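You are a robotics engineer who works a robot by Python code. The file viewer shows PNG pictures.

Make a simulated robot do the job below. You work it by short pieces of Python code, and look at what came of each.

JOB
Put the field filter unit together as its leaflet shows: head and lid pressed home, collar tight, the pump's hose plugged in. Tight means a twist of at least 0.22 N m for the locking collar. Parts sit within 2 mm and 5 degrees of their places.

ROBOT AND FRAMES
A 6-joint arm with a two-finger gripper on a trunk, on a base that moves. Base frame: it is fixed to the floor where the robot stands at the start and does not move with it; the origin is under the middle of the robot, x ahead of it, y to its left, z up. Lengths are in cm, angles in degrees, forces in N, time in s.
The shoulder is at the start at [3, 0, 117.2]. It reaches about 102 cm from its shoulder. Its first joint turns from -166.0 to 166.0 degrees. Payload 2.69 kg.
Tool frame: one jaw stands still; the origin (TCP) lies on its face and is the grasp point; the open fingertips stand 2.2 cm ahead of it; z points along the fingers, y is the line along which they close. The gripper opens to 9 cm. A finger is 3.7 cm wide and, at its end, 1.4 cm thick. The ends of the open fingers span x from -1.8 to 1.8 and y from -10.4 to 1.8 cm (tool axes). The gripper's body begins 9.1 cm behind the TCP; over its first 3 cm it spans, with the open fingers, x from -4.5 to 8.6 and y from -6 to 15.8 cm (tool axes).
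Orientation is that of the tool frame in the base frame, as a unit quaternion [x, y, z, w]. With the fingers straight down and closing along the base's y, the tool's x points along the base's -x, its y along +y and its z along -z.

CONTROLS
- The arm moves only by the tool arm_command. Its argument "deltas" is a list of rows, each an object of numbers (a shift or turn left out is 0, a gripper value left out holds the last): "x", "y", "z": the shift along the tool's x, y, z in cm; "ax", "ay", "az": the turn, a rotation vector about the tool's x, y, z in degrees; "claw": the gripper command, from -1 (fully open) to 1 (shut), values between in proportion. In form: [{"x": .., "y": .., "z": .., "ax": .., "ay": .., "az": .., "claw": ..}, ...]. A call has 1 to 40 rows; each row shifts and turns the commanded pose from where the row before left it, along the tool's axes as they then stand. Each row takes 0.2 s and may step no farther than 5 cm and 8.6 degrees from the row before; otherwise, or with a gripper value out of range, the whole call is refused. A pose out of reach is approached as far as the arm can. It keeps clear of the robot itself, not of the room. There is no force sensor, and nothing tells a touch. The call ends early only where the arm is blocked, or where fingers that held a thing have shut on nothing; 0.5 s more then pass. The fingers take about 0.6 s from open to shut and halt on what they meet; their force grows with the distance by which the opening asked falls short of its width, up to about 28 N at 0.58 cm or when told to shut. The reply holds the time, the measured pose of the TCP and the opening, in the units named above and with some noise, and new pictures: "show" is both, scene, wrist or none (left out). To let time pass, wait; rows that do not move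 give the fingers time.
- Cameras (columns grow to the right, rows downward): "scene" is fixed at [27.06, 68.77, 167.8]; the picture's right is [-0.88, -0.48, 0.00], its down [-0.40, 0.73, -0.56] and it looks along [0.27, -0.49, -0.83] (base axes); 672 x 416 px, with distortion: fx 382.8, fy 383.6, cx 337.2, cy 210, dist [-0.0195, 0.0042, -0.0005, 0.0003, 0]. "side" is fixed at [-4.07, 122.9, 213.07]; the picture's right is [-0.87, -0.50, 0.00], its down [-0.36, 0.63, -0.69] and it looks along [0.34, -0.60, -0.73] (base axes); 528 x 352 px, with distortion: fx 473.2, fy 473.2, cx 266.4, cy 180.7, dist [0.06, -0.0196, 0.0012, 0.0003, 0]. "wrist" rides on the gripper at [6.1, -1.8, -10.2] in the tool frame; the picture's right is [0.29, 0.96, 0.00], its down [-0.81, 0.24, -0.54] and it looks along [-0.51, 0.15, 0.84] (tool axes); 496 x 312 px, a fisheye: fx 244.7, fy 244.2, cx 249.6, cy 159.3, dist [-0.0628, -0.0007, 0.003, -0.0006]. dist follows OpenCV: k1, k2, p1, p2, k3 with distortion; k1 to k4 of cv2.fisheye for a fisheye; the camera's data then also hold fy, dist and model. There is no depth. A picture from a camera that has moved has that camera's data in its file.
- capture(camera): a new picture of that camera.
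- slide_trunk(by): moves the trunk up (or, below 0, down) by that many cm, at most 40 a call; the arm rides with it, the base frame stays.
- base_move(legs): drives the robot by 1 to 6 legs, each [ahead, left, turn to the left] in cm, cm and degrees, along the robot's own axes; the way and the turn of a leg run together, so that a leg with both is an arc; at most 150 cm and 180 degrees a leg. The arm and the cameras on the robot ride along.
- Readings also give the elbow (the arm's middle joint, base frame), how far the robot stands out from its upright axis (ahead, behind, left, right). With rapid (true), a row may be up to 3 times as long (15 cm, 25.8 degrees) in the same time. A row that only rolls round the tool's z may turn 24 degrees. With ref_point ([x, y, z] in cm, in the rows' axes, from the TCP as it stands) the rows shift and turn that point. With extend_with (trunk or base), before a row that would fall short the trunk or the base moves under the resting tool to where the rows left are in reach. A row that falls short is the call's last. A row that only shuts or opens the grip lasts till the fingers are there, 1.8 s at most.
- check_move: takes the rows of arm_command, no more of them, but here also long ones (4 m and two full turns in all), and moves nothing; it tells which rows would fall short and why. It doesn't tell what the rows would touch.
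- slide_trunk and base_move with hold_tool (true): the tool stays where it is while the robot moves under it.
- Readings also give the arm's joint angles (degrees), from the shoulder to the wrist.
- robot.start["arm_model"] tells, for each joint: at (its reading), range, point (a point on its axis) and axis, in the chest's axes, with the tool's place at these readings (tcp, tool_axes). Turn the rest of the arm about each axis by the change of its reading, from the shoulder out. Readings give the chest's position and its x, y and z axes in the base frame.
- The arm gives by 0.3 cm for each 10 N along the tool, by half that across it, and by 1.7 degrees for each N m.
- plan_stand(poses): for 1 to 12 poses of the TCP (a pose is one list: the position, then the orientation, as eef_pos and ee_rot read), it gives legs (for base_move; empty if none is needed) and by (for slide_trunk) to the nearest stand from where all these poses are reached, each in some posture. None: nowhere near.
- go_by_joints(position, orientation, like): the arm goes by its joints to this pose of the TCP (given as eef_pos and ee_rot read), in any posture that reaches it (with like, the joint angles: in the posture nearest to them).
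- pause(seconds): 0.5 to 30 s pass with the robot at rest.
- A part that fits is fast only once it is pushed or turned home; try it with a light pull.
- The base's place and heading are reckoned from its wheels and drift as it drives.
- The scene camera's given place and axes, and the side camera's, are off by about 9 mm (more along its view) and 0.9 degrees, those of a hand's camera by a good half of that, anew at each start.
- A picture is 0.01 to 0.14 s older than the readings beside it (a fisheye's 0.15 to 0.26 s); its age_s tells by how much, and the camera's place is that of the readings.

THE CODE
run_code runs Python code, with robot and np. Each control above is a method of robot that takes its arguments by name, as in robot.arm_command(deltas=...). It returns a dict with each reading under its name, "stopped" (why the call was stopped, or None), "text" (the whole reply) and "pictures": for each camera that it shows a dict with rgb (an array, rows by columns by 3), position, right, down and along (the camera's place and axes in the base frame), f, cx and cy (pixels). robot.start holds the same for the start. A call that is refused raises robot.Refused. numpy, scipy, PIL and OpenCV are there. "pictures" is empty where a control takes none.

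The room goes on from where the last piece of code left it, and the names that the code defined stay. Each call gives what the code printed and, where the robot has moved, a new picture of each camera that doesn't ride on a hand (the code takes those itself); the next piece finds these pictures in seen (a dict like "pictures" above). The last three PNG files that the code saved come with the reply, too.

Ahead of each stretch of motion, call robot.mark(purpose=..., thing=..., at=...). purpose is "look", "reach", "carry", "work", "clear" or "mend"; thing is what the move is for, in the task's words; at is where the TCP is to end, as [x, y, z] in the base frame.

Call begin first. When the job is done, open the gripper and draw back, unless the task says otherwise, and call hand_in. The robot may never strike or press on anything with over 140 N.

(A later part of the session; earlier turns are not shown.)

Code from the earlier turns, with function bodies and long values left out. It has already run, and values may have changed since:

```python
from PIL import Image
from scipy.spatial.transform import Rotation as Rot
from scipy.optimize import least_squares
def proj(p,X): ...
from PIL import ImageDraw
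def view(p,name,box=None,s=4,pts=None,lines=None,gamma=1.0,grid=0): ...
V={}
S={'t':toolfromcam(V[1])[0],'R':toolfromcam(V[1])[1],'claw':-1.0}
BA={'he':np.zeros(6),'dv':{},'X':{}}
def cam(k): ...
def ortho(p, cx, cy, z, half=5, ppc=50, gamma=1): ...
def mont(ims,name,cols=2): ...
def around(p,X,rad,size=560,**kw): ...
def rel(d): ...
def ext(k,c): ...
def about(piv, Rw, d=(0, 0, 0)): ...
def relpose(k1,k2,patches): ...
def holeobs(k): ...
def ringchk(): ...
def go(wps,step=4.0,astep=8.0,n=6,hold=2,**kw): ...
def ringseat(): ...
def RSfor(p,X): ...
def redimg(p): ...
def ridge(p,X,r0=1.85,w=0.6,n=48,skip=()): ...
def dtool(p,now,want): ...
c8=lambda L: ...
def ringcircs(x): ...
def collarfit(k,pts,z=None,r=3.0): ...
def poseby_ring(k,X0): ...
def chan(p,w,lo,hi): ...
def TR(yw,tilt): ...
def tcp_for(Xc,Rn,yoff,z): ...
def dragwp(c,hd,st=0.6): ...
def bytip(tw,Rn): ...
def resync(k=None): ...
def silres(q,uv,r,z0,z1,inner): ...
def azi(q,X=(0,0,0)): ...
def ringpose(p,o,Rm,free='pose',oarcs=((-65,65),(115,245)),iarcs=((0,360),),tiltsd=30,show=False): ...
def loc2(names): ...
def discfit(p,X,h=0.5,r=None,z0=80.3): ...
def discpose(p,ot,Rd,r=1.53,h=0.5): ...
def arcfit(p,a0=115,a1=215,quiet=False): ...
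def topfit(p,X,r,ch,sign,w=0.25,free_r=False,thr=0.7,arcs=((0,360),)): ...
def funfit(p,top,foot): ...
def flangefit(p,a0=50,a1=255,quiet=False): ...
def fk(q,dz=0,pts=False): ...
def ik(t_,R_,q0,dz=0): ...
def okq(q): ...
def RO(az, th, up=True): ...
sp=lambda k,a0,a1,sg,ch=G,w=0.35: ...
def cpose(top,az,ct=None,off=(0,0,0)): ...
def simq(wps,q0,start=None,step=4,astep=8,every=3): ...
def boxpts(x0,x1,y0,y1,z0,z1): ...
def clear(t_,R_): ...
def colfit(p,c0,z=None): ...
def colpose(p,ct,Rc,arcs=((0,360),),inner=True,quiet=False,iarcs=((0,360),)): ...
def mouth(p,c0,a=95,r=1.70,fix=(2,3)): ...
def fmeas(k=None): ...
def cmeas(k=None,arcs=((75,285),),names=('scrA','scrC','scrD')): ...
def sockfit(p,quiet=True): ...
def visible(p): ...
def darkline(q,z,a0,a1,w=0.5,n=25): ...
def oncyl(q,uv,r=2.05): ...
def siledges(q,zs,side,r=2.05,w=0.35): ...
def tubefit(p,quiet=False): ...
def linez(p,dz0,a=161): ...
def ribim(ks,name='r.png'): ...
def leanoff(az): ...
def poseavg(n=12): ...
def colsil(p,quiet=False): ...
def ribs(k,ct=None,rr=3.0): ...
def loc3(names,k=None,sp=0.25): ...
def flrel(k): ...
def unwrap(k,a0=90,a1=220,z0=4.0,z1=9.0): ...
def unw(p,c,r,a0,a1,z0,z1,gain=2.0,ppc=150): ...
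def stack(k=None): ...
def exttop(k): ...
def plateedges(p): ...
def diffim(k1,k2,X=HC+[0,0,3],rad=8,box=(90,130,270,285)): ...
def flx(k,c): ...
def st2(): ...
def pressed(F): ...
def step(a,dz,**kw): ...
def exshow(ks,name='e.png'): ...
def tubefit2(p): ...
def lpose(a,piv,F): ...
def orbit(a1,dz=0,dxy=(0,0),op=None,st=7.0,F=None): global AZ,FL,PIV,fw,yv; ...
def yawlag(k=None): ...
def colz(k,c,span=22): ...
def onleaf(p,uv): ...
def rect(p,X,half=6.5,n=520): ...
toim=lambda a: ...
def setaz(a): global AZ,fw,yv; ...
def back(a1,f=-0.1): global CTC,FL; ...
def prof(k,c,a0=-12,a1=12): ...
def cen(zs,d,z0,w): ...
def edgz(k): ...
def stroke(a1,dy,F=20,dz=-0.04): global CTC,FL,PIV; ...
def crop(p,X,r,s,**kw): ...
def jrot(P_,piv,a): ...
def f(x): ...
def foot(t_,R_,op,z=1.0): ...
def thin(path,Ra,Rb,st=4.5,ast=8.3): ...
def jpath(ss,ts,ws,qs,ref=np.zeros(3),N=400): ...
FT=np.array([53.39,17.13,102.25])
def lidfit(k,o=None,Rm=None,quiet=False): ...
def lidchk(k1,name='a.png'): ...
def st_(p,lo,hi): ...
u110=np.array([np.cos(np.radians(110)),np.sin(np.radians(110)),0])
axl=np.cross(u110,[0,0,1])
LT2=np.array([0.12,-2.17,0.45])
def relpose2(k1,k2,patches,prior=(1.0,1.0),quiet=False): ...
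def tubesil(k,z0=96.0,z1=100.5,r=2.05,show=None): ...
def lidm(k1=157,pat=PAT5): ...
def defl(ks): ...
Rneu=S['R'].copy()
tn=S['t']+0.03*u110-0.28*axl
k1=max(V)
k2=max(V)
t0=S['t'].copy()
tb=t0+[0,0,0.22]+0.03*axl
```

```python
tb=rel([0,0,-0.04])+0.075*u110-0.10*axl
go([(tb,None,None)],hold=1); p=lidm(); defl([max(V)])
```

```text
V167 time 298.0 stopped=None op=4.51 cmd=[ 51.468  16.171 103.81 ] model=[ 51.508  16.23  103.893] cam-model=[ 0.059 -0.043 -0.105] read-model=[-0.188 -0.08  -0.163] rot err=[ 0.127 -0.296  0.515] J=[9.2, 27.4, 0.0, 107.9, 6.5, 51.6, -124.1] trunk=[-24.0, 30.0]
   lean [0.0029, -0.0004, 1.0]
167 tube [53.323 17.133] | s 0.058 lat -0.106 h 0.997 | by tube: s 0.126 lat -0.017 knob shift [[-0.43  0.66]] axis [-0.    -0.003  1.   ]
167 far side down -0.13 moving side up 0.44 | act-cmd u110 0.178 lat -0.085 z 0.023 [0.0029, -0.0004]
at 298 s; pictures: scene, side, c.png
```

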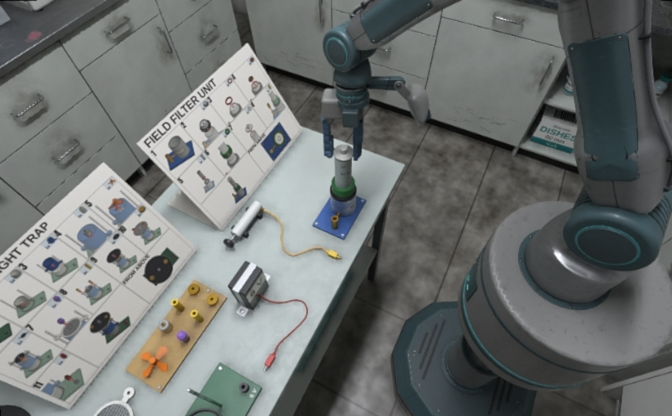

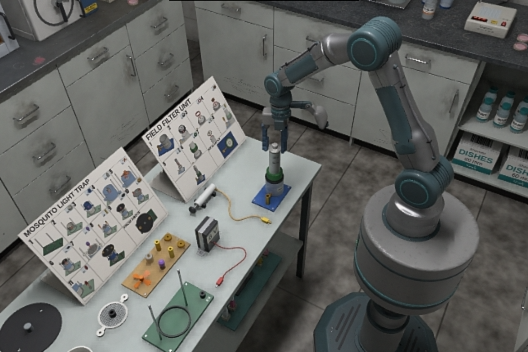

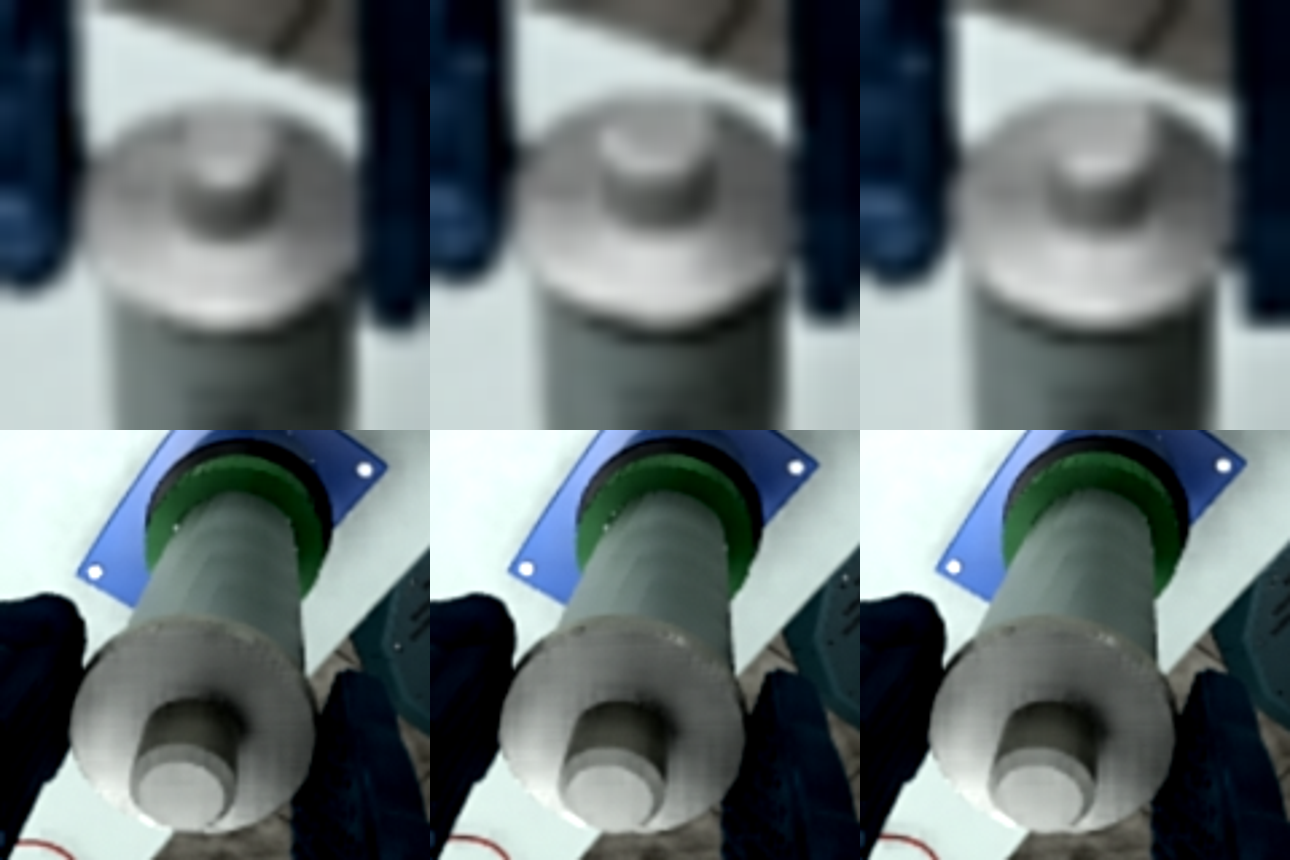

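```python
ta=rel([0,0,-0.06])+0.02*u110+0.04*axl; tb=ta+[0,0,-0.44]
robot.mark(purpose='work',thing='lid',at=[float(x) for x in tb])
go([(ta,None,None),(tb,None,None,0.22)],hold=2); p=lidm(); defl([max(V)])
```

```text
V168 time 299.0 stopped=None op=4.51 cmd=[ 51.499  16.204 103.31 ] model=[ 51.528  16.242 103.397] cam-model=[-0.038 -0.032  0.208] read-model=[ 0.082 -0.052  0.053] rot err=[ 0.21  -0.321  0.518] J=[9.1, 27.6, 0.0, 108.1, 6.7, 51.1, -124.1] trunk=[-24.0, 30.0]
   lean [0.0028, -0.0006, 1.0]
168 tube [53.327 17.142] | s -0.000 lat -0.083 h 0.717 | by tube: s 0.074 lat -0.000 knob shift [[-0.34 -0.81]] axis [-0.003 -0.004  1.   ]
168 far side down -0.08 moving side up 0.63 | act-cmd u110 0.218 lat -0.104 z 0.236 [0.0028, -0.0006]
at 299 s; pictures: scene, side, c.png
```

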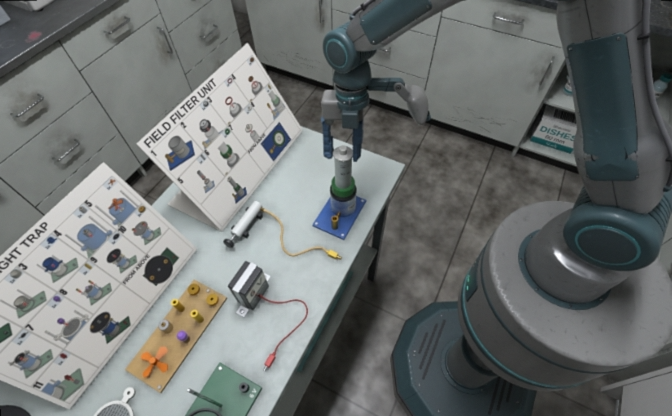

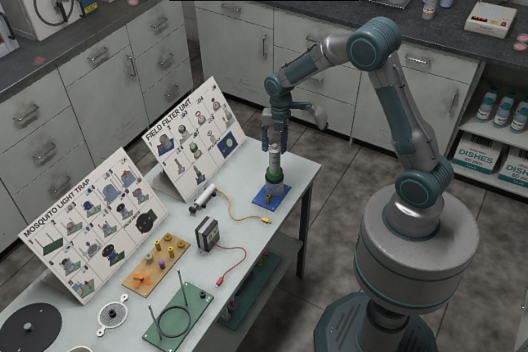

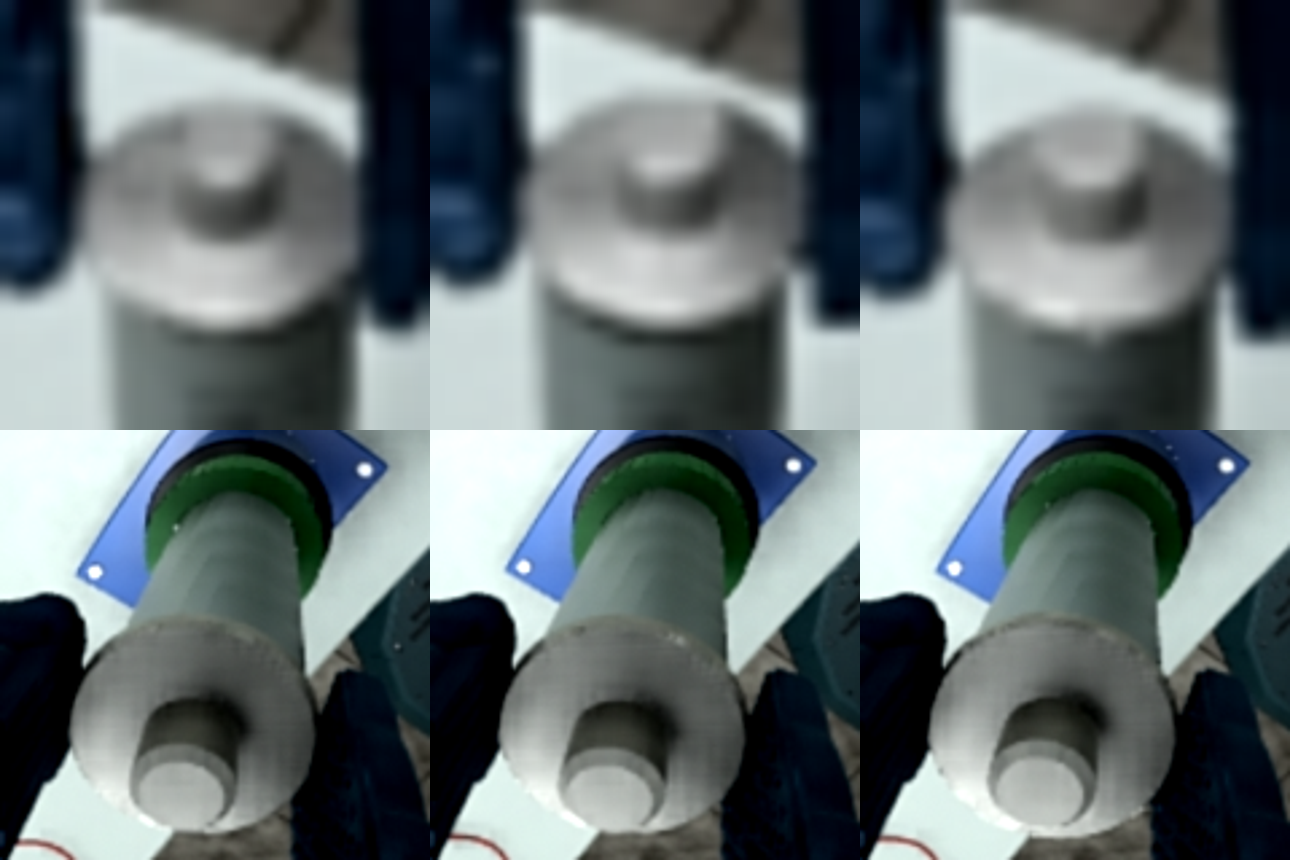

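```python
ta=rel([0.15,-0.04,0.12]); tb=ta+[0.0,0,-0.2]
robot.mark(purpose='work',thing='lid',at=[float(x) for x in tb])
go([(ta,None,None,0.1),(tb,None,None,0.22)],hold=2); p=lidm(); defl([max(V)])
```

```text
V169 time 300.1 stopped=None op=4.51 cmd=[ 51.649  16.164 103.23 ] model=[ 51.668  16.243 103.324] cam-model=[-0.088 -0.092  0.211] read-model=[-0.078  0.007  0.056] rot err=[ 0.226 -0.331  0.534] J=[9.2, 27.9, 0.0, 107.9, 6.5, 51.1, -124.2] trunk=[-24.0, 30.0]
   lean [0.0027, -0.0002, 1.0]
169 tube [53.327 17.142] | s 0.062 lat -0.070 h 0.579 | by tube: s 0.136 lat 0.013 knob shift [[-0.32 -0.77]] axis [-0.002 -0.003  1.   ]
169 far side down -0.16 moving side up 0.54 | act-cmd u110 0.240 lat -0.217 z 0.181 [0.0027, -0.0002]
at 300 s; pictures: scene, side, c.png
```

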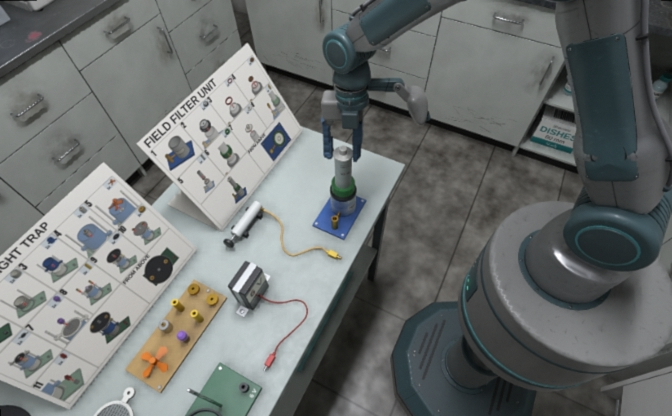

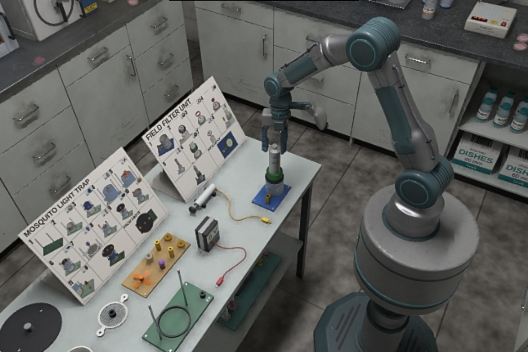

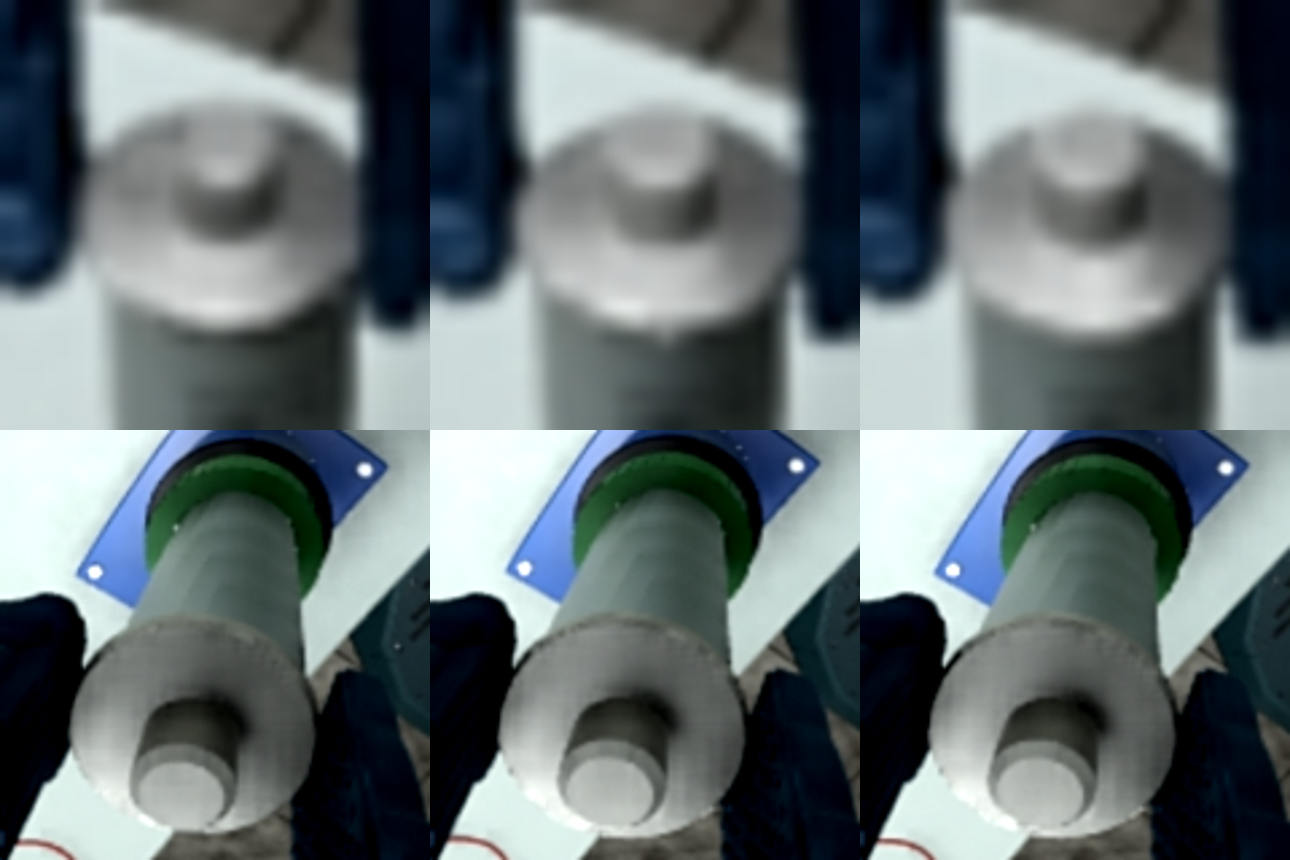

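```python
Rneu=S['R'].copy(); tneu=S['t'].copy(); piv=S['t']+S['R']@LT2
w1=about(piv,Rot.from_rotvec(0.25*u110,degrees=True).as_matrix(),(0.07,0.02,-0.4)); w2=about(piv,Rot.from_rotvec(0.7*u110,degrees=True).as_matrix(),(0.22,0.02,-0.9))
robot.mark(purpose='work',thing='lid',at=[float(x) for x in w2[0]])
go([(*w1,None,0.25)],hold=1); p=lidm()
go([(*w2,None,0.3)],hold=3); p=lidm(); defl([max(V)-1,max(V)])
```

```text
V170 time 300.8 stopped=None op=4.51 cmd=[ 51.721  16.184 102.839] model=[ 51.638  16.274 102.986] cam-model=[-0.074 -0.091  0.311] read-model=[-0.058 -0.214  0.264] rot err=[ 0.446 -0.715  0.635] J=[9.2, 28.2, 0.0, 107.8, 6.7, 50.9, -124.5] trunk=[-24.0, 30.0]
   lean [0.0017, -0.0001, 1.0]
170 tube [53.333 17.122] | s 0.088 lat -0.062 h 0.461 | by tube: s 0.142 lat 0.022 knob shift [[-0.43  0.61]] axis [-0.004 -0.004  1.   ]
V171 time 301.9 stopped=None op=4.51 cmd=[ 51.876  16.186 102.356] model=[ 51.588  16.276 102.607] cam-model=[ 0.064 -0.131  0.657] read-model=[ 0.072 -0.306  0.483] rot err=[ 0.665 -0.897  0.848] J=[9.2, 28.8, 0.0, 107.2, 6.8, 51.2, -124.7] trunk=[-24.0, 30.0]
   lean [-0.0003, -0.0001, 1.0]
171 tube [53.339 17.139] | s 0.051 lat -0.048 h 0.327 | by tube: s 0.119 lat 0.024 knob shift [[-0.42  1.59]] axis [-0.001 -0.007  1.   ]
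170 far side down -0.12 moving side up 0.93 | act-cmd u110 0.218 lat -0.286 z 0.449 [0.0017, -0.0001]
171 far side down 0.08 moving side up 1.28 | act-cmd u110 0.296 lat -0.417 z 0.802 [-0.0003, -0.0001]
at 302 s; pictures: scene, side, c.png
```

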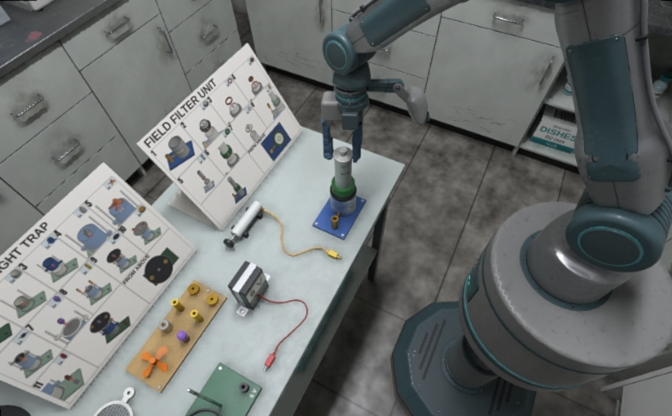

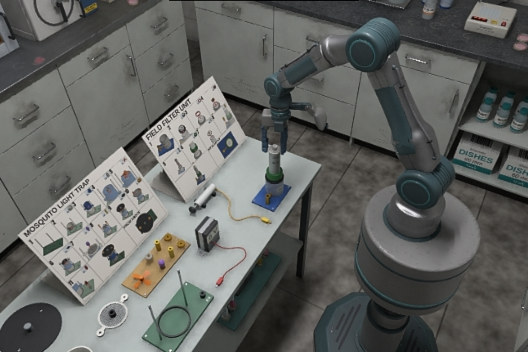

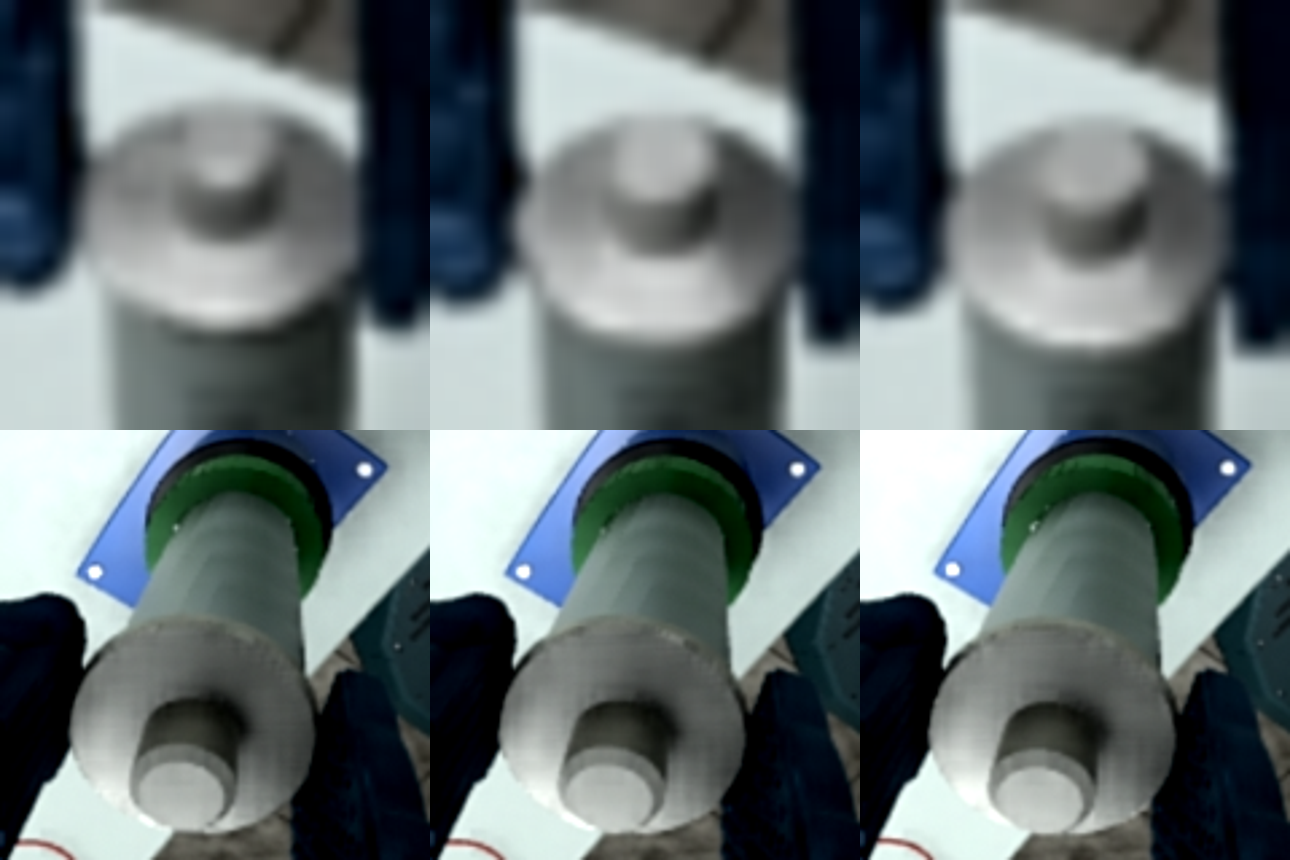

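```python
tn=S['t']+0.06*u110-0.30*axl; tn[2]=103.21
robot.mark(purpose='work',thing='lid',at=[float(x) for x in tn+[-0.01,0,0.13]])
go([(tn,Rneu,None,0.5)],hold=4); p=lidm(); k1=max(V)
go([(tn+[-0.01,0,0.13],Rneu,None)],hold=4); p=lidm(); k2=max(V); defl([k1,k2])
diffim(k1,k2,X=FT+[0,0,-3],rad=10,box=(140,20,310,185))
```

```text
V172 time 303.2 stopped=None op=4.51 cmd=[ 51.574  16.14  103.21 ] model=[ 51.644  16.219 103.279] cam-model=[-0.084 -0.073 -0.018] read-model=[-0.034 -0.229 -0.189] rot err=[ 0.111 -0.486  0.485] J=[9.1, 27.9, 0.0, 108.3, 6.5, 50.4, -124.0] trunk=[-24.0, 30.0]
   lean [0.0032, -0.0002, 1.0]
172 tube [53.336 17.138] | s 0.058 lat -0.069 h 0.331 | by tube: s 0.126 lat 0.007 knob shift [[-0.7  1.4]] axis [-0.004 -0.001  1.   ]
V173 time 304.3 stopped=None op=4.51 cmd=[ 51.564  16.14  103.34 ] model=[ 51.686  16.199 103.382] cam-model=[-0.125 -0.044 -0.113] read-model=[-0.076 -0.199 -0.282] rot err=[ 0.061 -0.441  0.418] J=[9.1, 27.8, 0.0, 108.4, 6.4, 50.4, -123.9] trunk=[-24.0, 30.0]
   lean [0.0037, -0.0004, 1.0]
173 tube [53.35  17.121] | s 0.057 lat -0.066 h 0.330 | by tube: s 0.104 lat 0.002 knob shift [[-0.67  1.34]] axis [-0.003  0.     1.   ]
172 far side down -0.31 moving side up 0.61 | act-cmd u110 0.248 lat -0.138 z -0.049 [0.0032, -0.0002]
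173 far side down -0.35 moving side up 0.55 | act-cmd u110 0.249 lat -0.125 z -0.179 [0.0037, -0.0004]
at 304 s; pictures: scene, side, c.png, m.png
```

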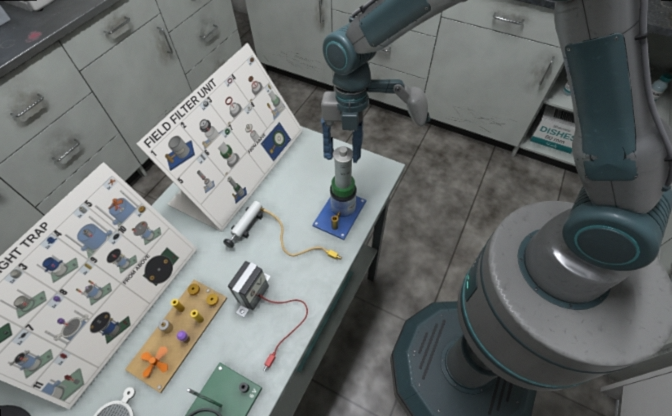

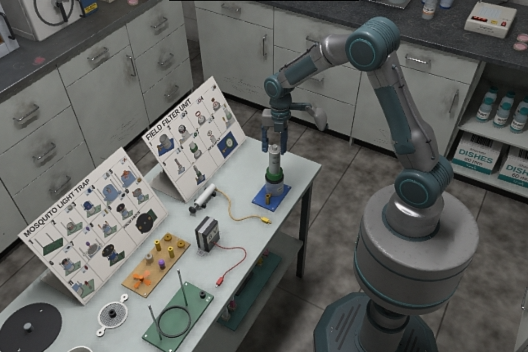

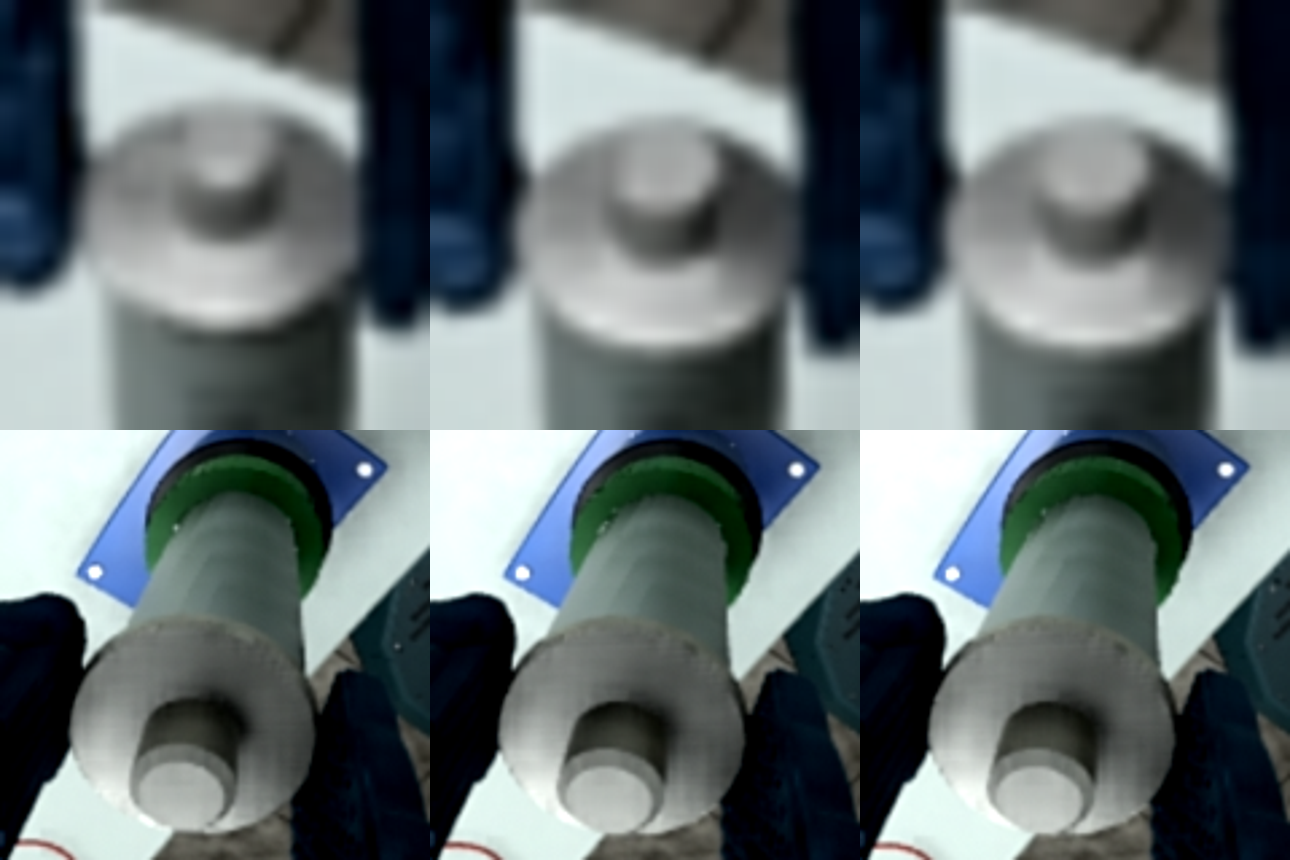

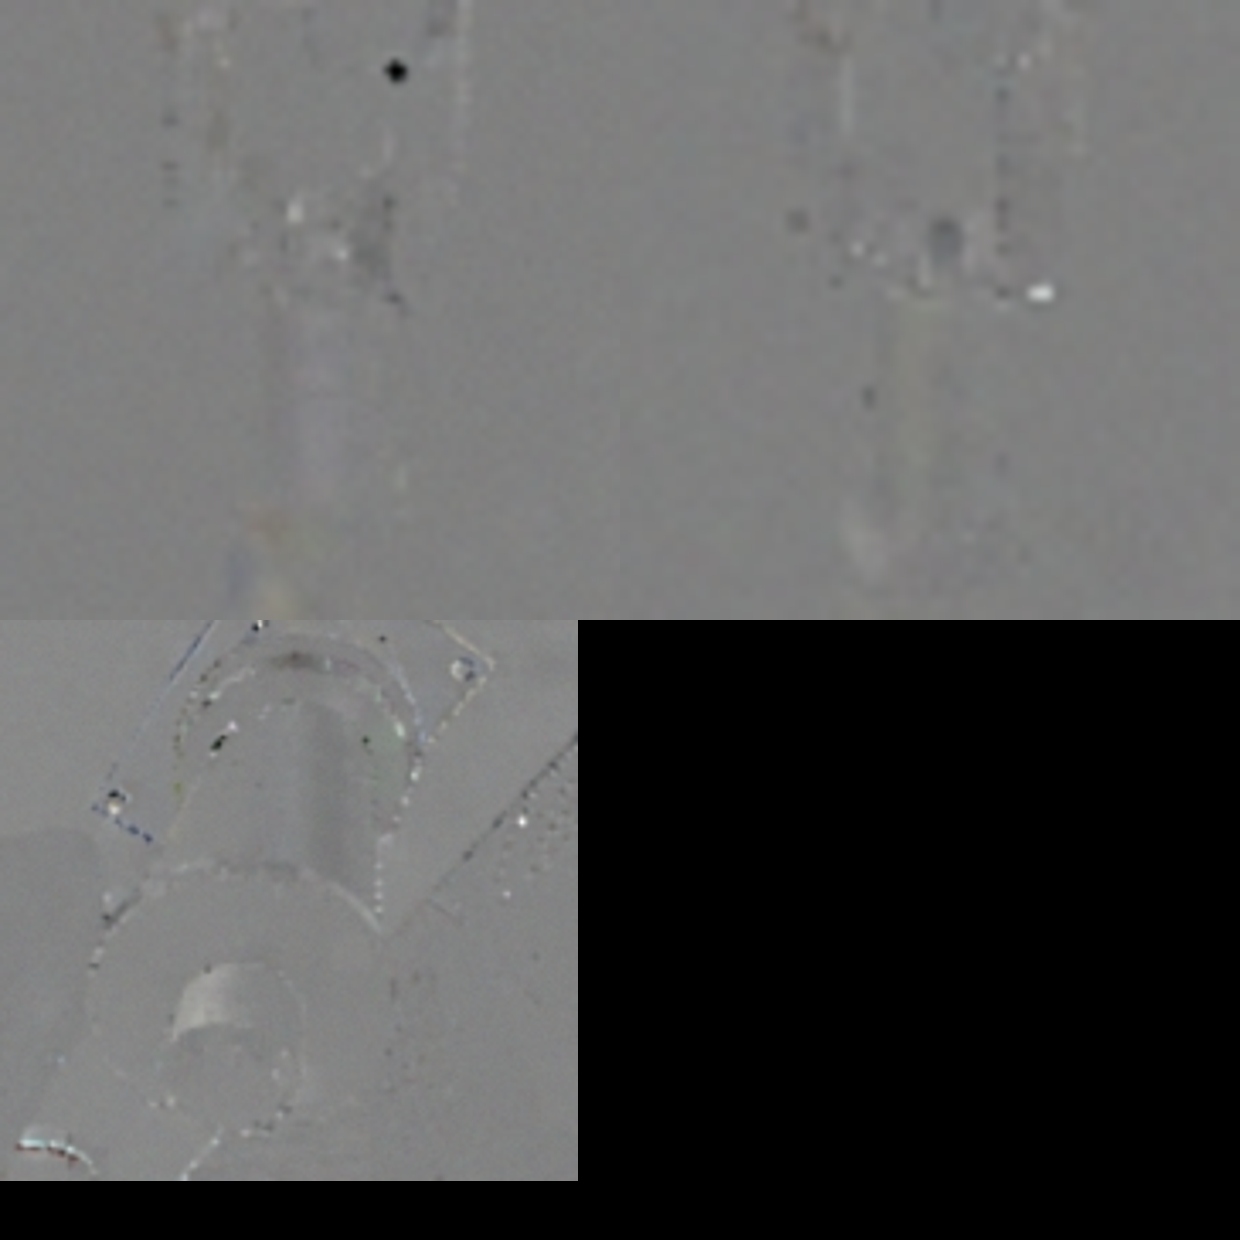

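```python
PX=np.array([49.0,31,81]); L=[]
for k in V:
    if not isinstance(k,int): continue
    p=cam(k)
    if (PX-p['position'])@p['along']<0: continue
    u=proj(p,PX)[0]
    if 10<u[0]<485 and 8<u[1]<303:
        a=p['rgb'][max(0,int(u[1])-12):int(u[1])+12,max(0,int(u[0])-12):int(u[0])+12]; n=int(((a[...,0]-a[...,2])>60).sum())
        if n>40: L.append((round(float(np.linalg.norm(PX-p['position'])),1),k,n))
L.sort(); print(L)
ims=[]
for d,k,n in L[:22]:
    im=around(cam(k),PX,4,size=220); ImageDraw.Draw(im).text((3,3),str(k),fill=(255,0,0)); ims.append(im)
ims+=[around(ext(173,c),PX,4,size=220) for c in('scene','side')]
mont(ims,'a.png',cols=6)
```

```text
[(12.0, 17, 524), (12.0, 18, 531), (12.2, 16, 534), (14.6, 15, 482), (15.2, 19, 455), (26.1, 53, 230), (26.1, 54, 218), (26.2, 52, 222), (27.0, 64, 211), (27.1, 63, 201), (27.1, 148, 182), (27.1, 149, 180), (27.2, 115, 153), (27.2, 142, 53), (27.3, 32, 58), (27.3, 62, 217), (27.5, 30, 92), (27.9, 135, 139), (28.0, 139, 215), (28.1, 140, 229), (28.2, 127, 212), (28.3, 128, 213), (28.4, 11, 215), (28.5, 12, 224), (28.5, 13, 228), (28.5, 87, 231), (28.6, 147, 192), (28.7, 9, 221), (28.8, 61, 194), (29.1, 10, 228), (29.1, 150, 185), (29.3, 51, 211), (29.5, 22, 222), (29.5, 23, 221), (29.6, 24, 219), (29.6, 25, 219), (29.6, 55, 206), (29.7, 21, 217), (29.8, 8, 218), (29.9, 65, 194), (30.3, 20, 216), (30.5, 3, 228), (30.6, 14, 217), (32.1, 72, 180), (32.4, 71, 179), (32.6, 70, 183), (32.8, 26, 197), (33.7, 69, 176), (33.7, 80, 197), (34.4, 79, 187), (34.8, 78, 185), (36.4, 60, 104), (37.2, 2, 168), (37.5, 77, 161), (38.6, 66, 424), (46.3, 1, 109), (59.3, 0, 54)]
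at 304 s; pictures: a.png
```

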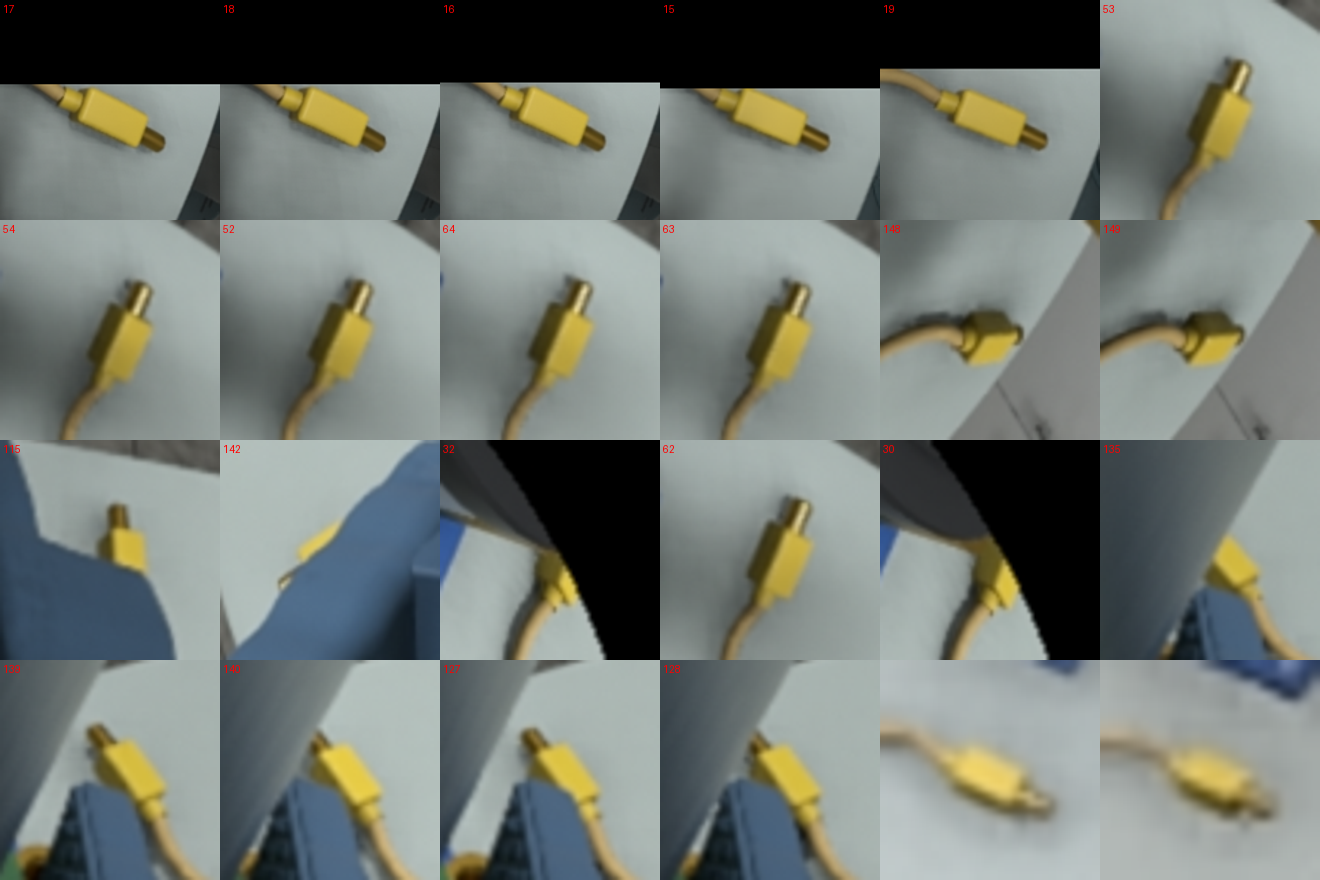

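```python
def crop2(p,X,rx,ry,s,**kw):
    u=proj(p,X)[0].astype(int); return view(p,None,(u[0]-rx,u[1]-ry,u[0]+rx,u[1]+ry),s,grid=10,**kw)
PX=np.array([48.6,31.1,81])
mont([crop2(cam(17),PX,65,35,9),crop2(cam(19),PX,58,31,10)],'a.png',cols=1)
mont([crop2(cam(k),PX,27,27,12) for k in (53,148,139,11)],'b.png')
print([(k,BA['dv'].get(k)) for k in (17,19,53,148,139,11)])
```

```text
[(17, array([ 0.011, -0.038,  0.127,  0.093,  0.164, -0.079])), (19, None), (53, array([ 0.024, -0.138, -0.028,  0.361, -0.028, -0.115])), (148, None), (139, None), (11, None)]
at 304 s; pictures: a.png, b.png
```

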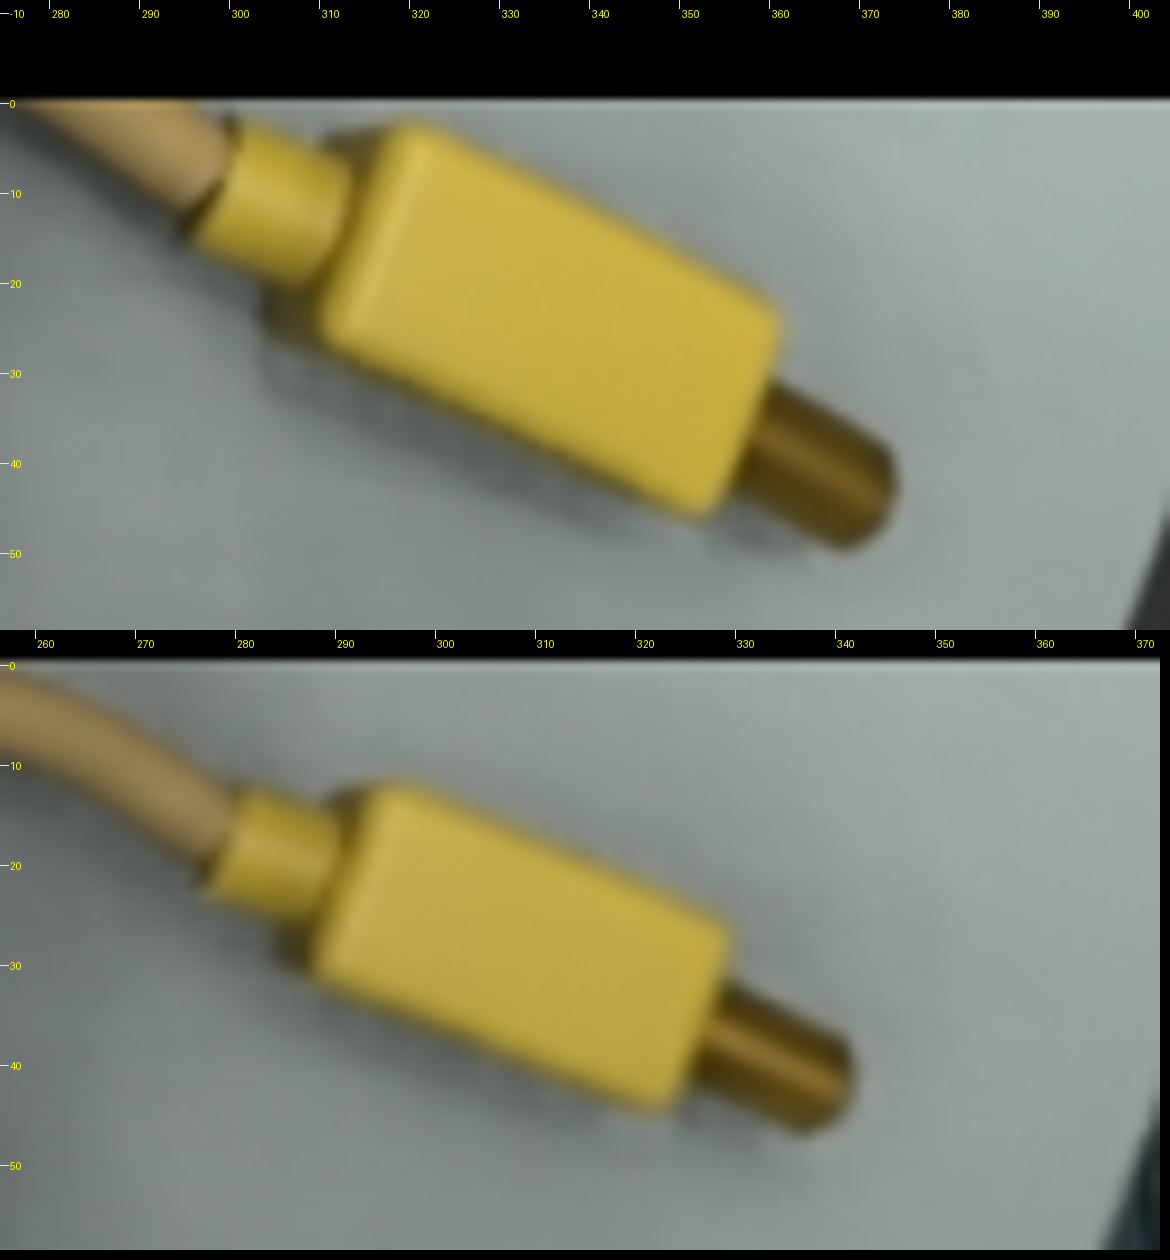

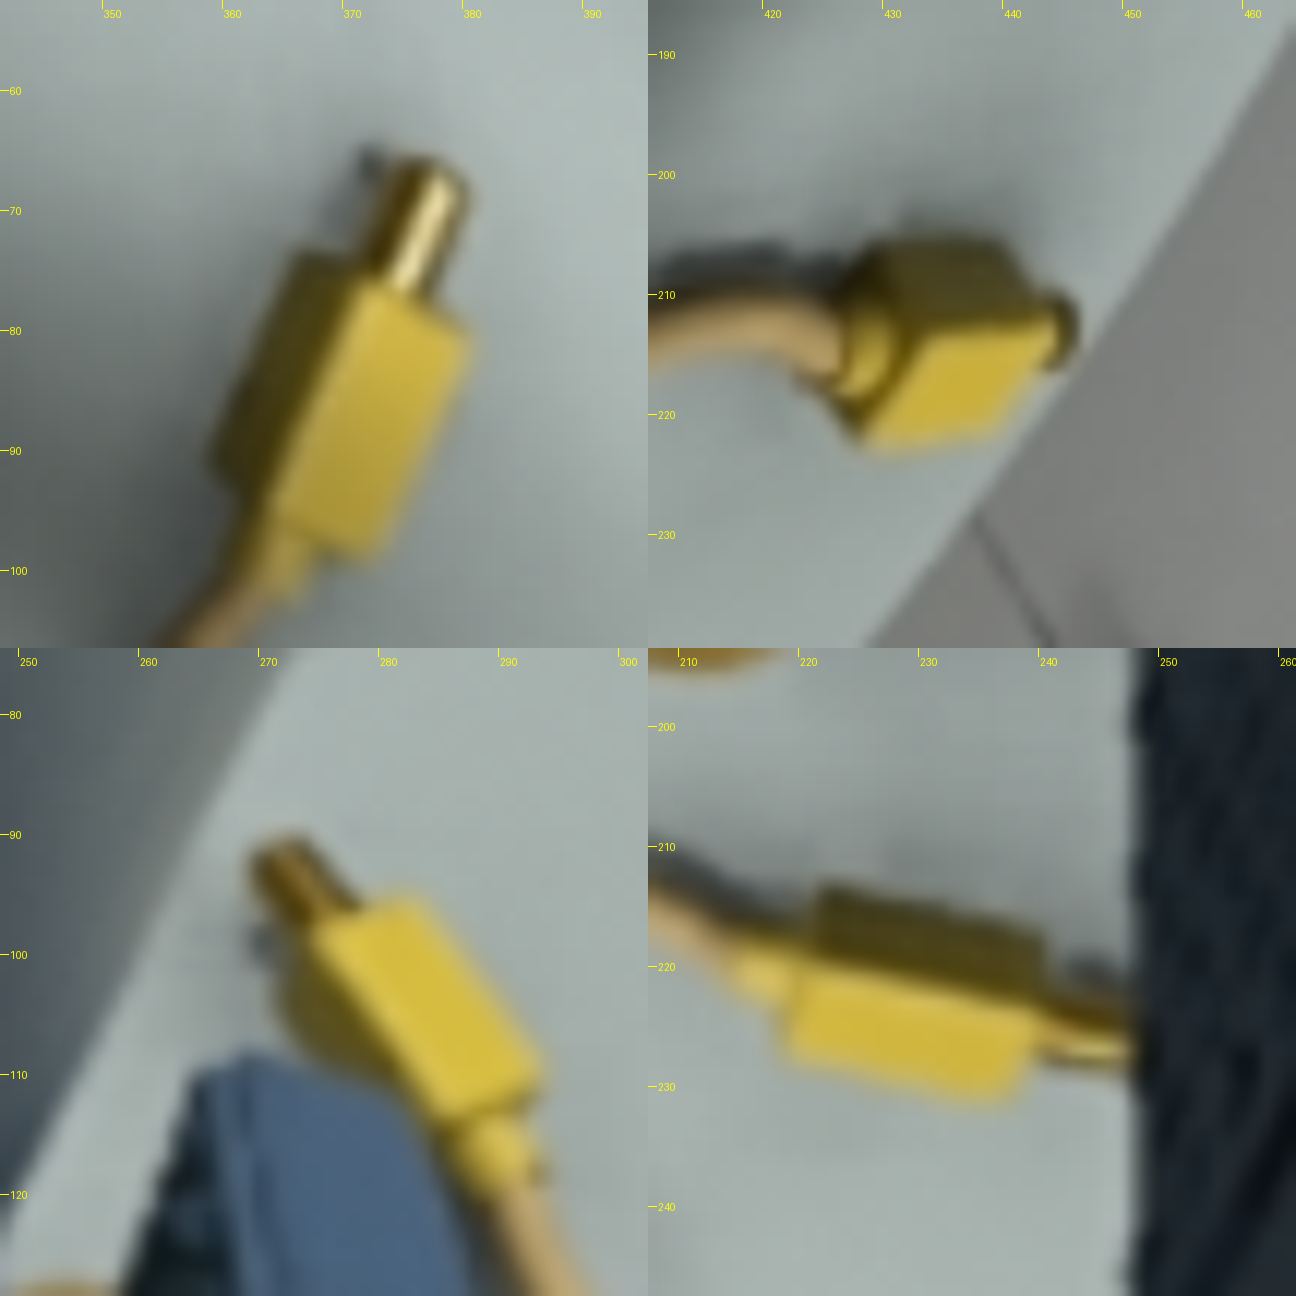

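```python
PO={17:{(-1,1,1):(318,0.7),(1,1,1):(362.3,22.3),(1,-1,1):(353,47),(-1,-1,1):(309.3,25.8),(-1,-1,-1):(302,25.3),(-1,1,-1):(309.5,3.7),'t':(370.5,44.3)},
19:{(-1,1,1):(294,10.7),(1,1,1):(330.5,26),(1,-1,1):(323.3,45.6),(-1,-1,1):(287.3,31),'t':(339.7,42.3)},
53:{(1,1,1):(372,75.5),(1,-1,1):(381.5,80),(-1,-1,1):(372.7,100.3),(-1,1,1):(363.3,95.3),(1,1,-1):(366.3,72.7),(-1,1,-1):(358.2,91.7),'t':(377.6,67)},
148:{(-1,1,1):(433,213.3),(1,1,1):(445,211.8),(1,-1,1):(440,221.3),(-1,-1,1):(428,223.6),(1,1,-1):(439.7,205.3),(-1,1,-1):(428.5,205.7)},
139:{(1,1,1):(273.7,97.7),(1,-1,1):(283,94),(-1,-1,1):(294.7,110),(-1,1,1):(285,114.2),'t':(271.7,91.8)},
11:{(-1,1,1):(219.8,219.7),(1,1,1):(240.3,224),(1,-1,1):(238,232.2),(-1,-1,1):(218,227.8),(-1,1,-1):(221.7,212.7),(1,1,-1):(241,217.2)}}
PC_={k:cam(k) for k in PO}
def f(x):
    Rp=Rot.from_euler('ZYX',x[3:6],degrees=True).as_matrix(); out=[]
    for i,(k,ob) in enumerate(PO.items()):
        d=x[10+3*i:13+3*i]; out.append(d/0.15)
        for n,u in ob.items():
            P_=np.array([x[6]/2+x[9],0,0]) if n=='t' else np.array(n)*x[6:9]/2
            out.append((proj(PC_[k],x[:3]+d+Rp@P_)[0]-u)/0.4)
    return np.concatenate(out)
s=least_squares(f,np.r_[49,31,81,175,0,0,2.4,1.3,1.3,1.2,np.zeros(18)]); print(s.x[:10].round(3),s.x[10:].reshape(-1,3).round(2),np.median(abs(s.fun)))
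PG=s.x[:10].copy(); PC=PG[:3].copy(); RP=Rot.from_euler('ZYX',PG[3:6],degrees=True).as_matrix()
def pluglines(o,Rm,rt=0.39):
    h=PG[6:9]/2; B=lambda *s_:o+Rm@(np.array(s_)*h); a=np.radians(np.arange(0,361,15))
    C=lambda x,r:o+np.c_[x+0*a,r*np.cos(a),r*np.sin(a)]@Rm.T
    box=[B(1,1,1),B(1,-1,1),B(-1,-1,1),B(-1,1,1),B(1,1,1),B(1,1,-1),B(1,-1,-1),B(1,-1,1),B(1,-1,-1),B(-1,-1,-1),B(-1,-1,1),B(-1,-1,-1),B(-1,1,-1),B(-1,1,1),B(-1,1,-1),B(1,1,-1)]
    return [np.array(box),C(h[0]+PG[9],rt),C(h[0],rt),C(-h[0]-0.7,0.42)]
mont([crop2(cam(k),PX,r,r,600/(2*r),lines=pluglines(PC+s.x[10+3*i:13+3*i],RP)) for i,(k,r) in enumerate(((17,50),(19,42),(53,25),(148,25)))],'a.png')
sc=ext(173,'scene'); sd_=ext(173,'side')
im=Image.fromarray(ortho(sc,58,34,80.7,half=20,ppc=22)); d=ImageDraw.Draw(im)
for x in range(40,80,5): d.text((2,(78-x)*22-5),str(x),fill=(255,0,0))
for y in range(15,55,5): d.text(((54-y)*22-5,2),str(y),fill=(255,0,0))
im.save('b.png'); mont([crop(sc,[62,43,85],32,9),crop(sd_,[62,43,85],32,9)],'c.png')
```

```text
[ 49.185  31.341  81.043 179.737  -0.402  -2.886   2.351   1.332   1.212   1.174] [[-0.11 -0.08  0.02]
 [-0.05 -0.04  0.01]
 [-0.05  0.05  0.05]
 [ 0.02 -0.06 -0.15]
 [ 0.17  0.08 -0.02]
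 [ 0.02  0.06  0.09]] 0.4857096086520052
at 304 s; pictures: a.png, b.png, c.png
```

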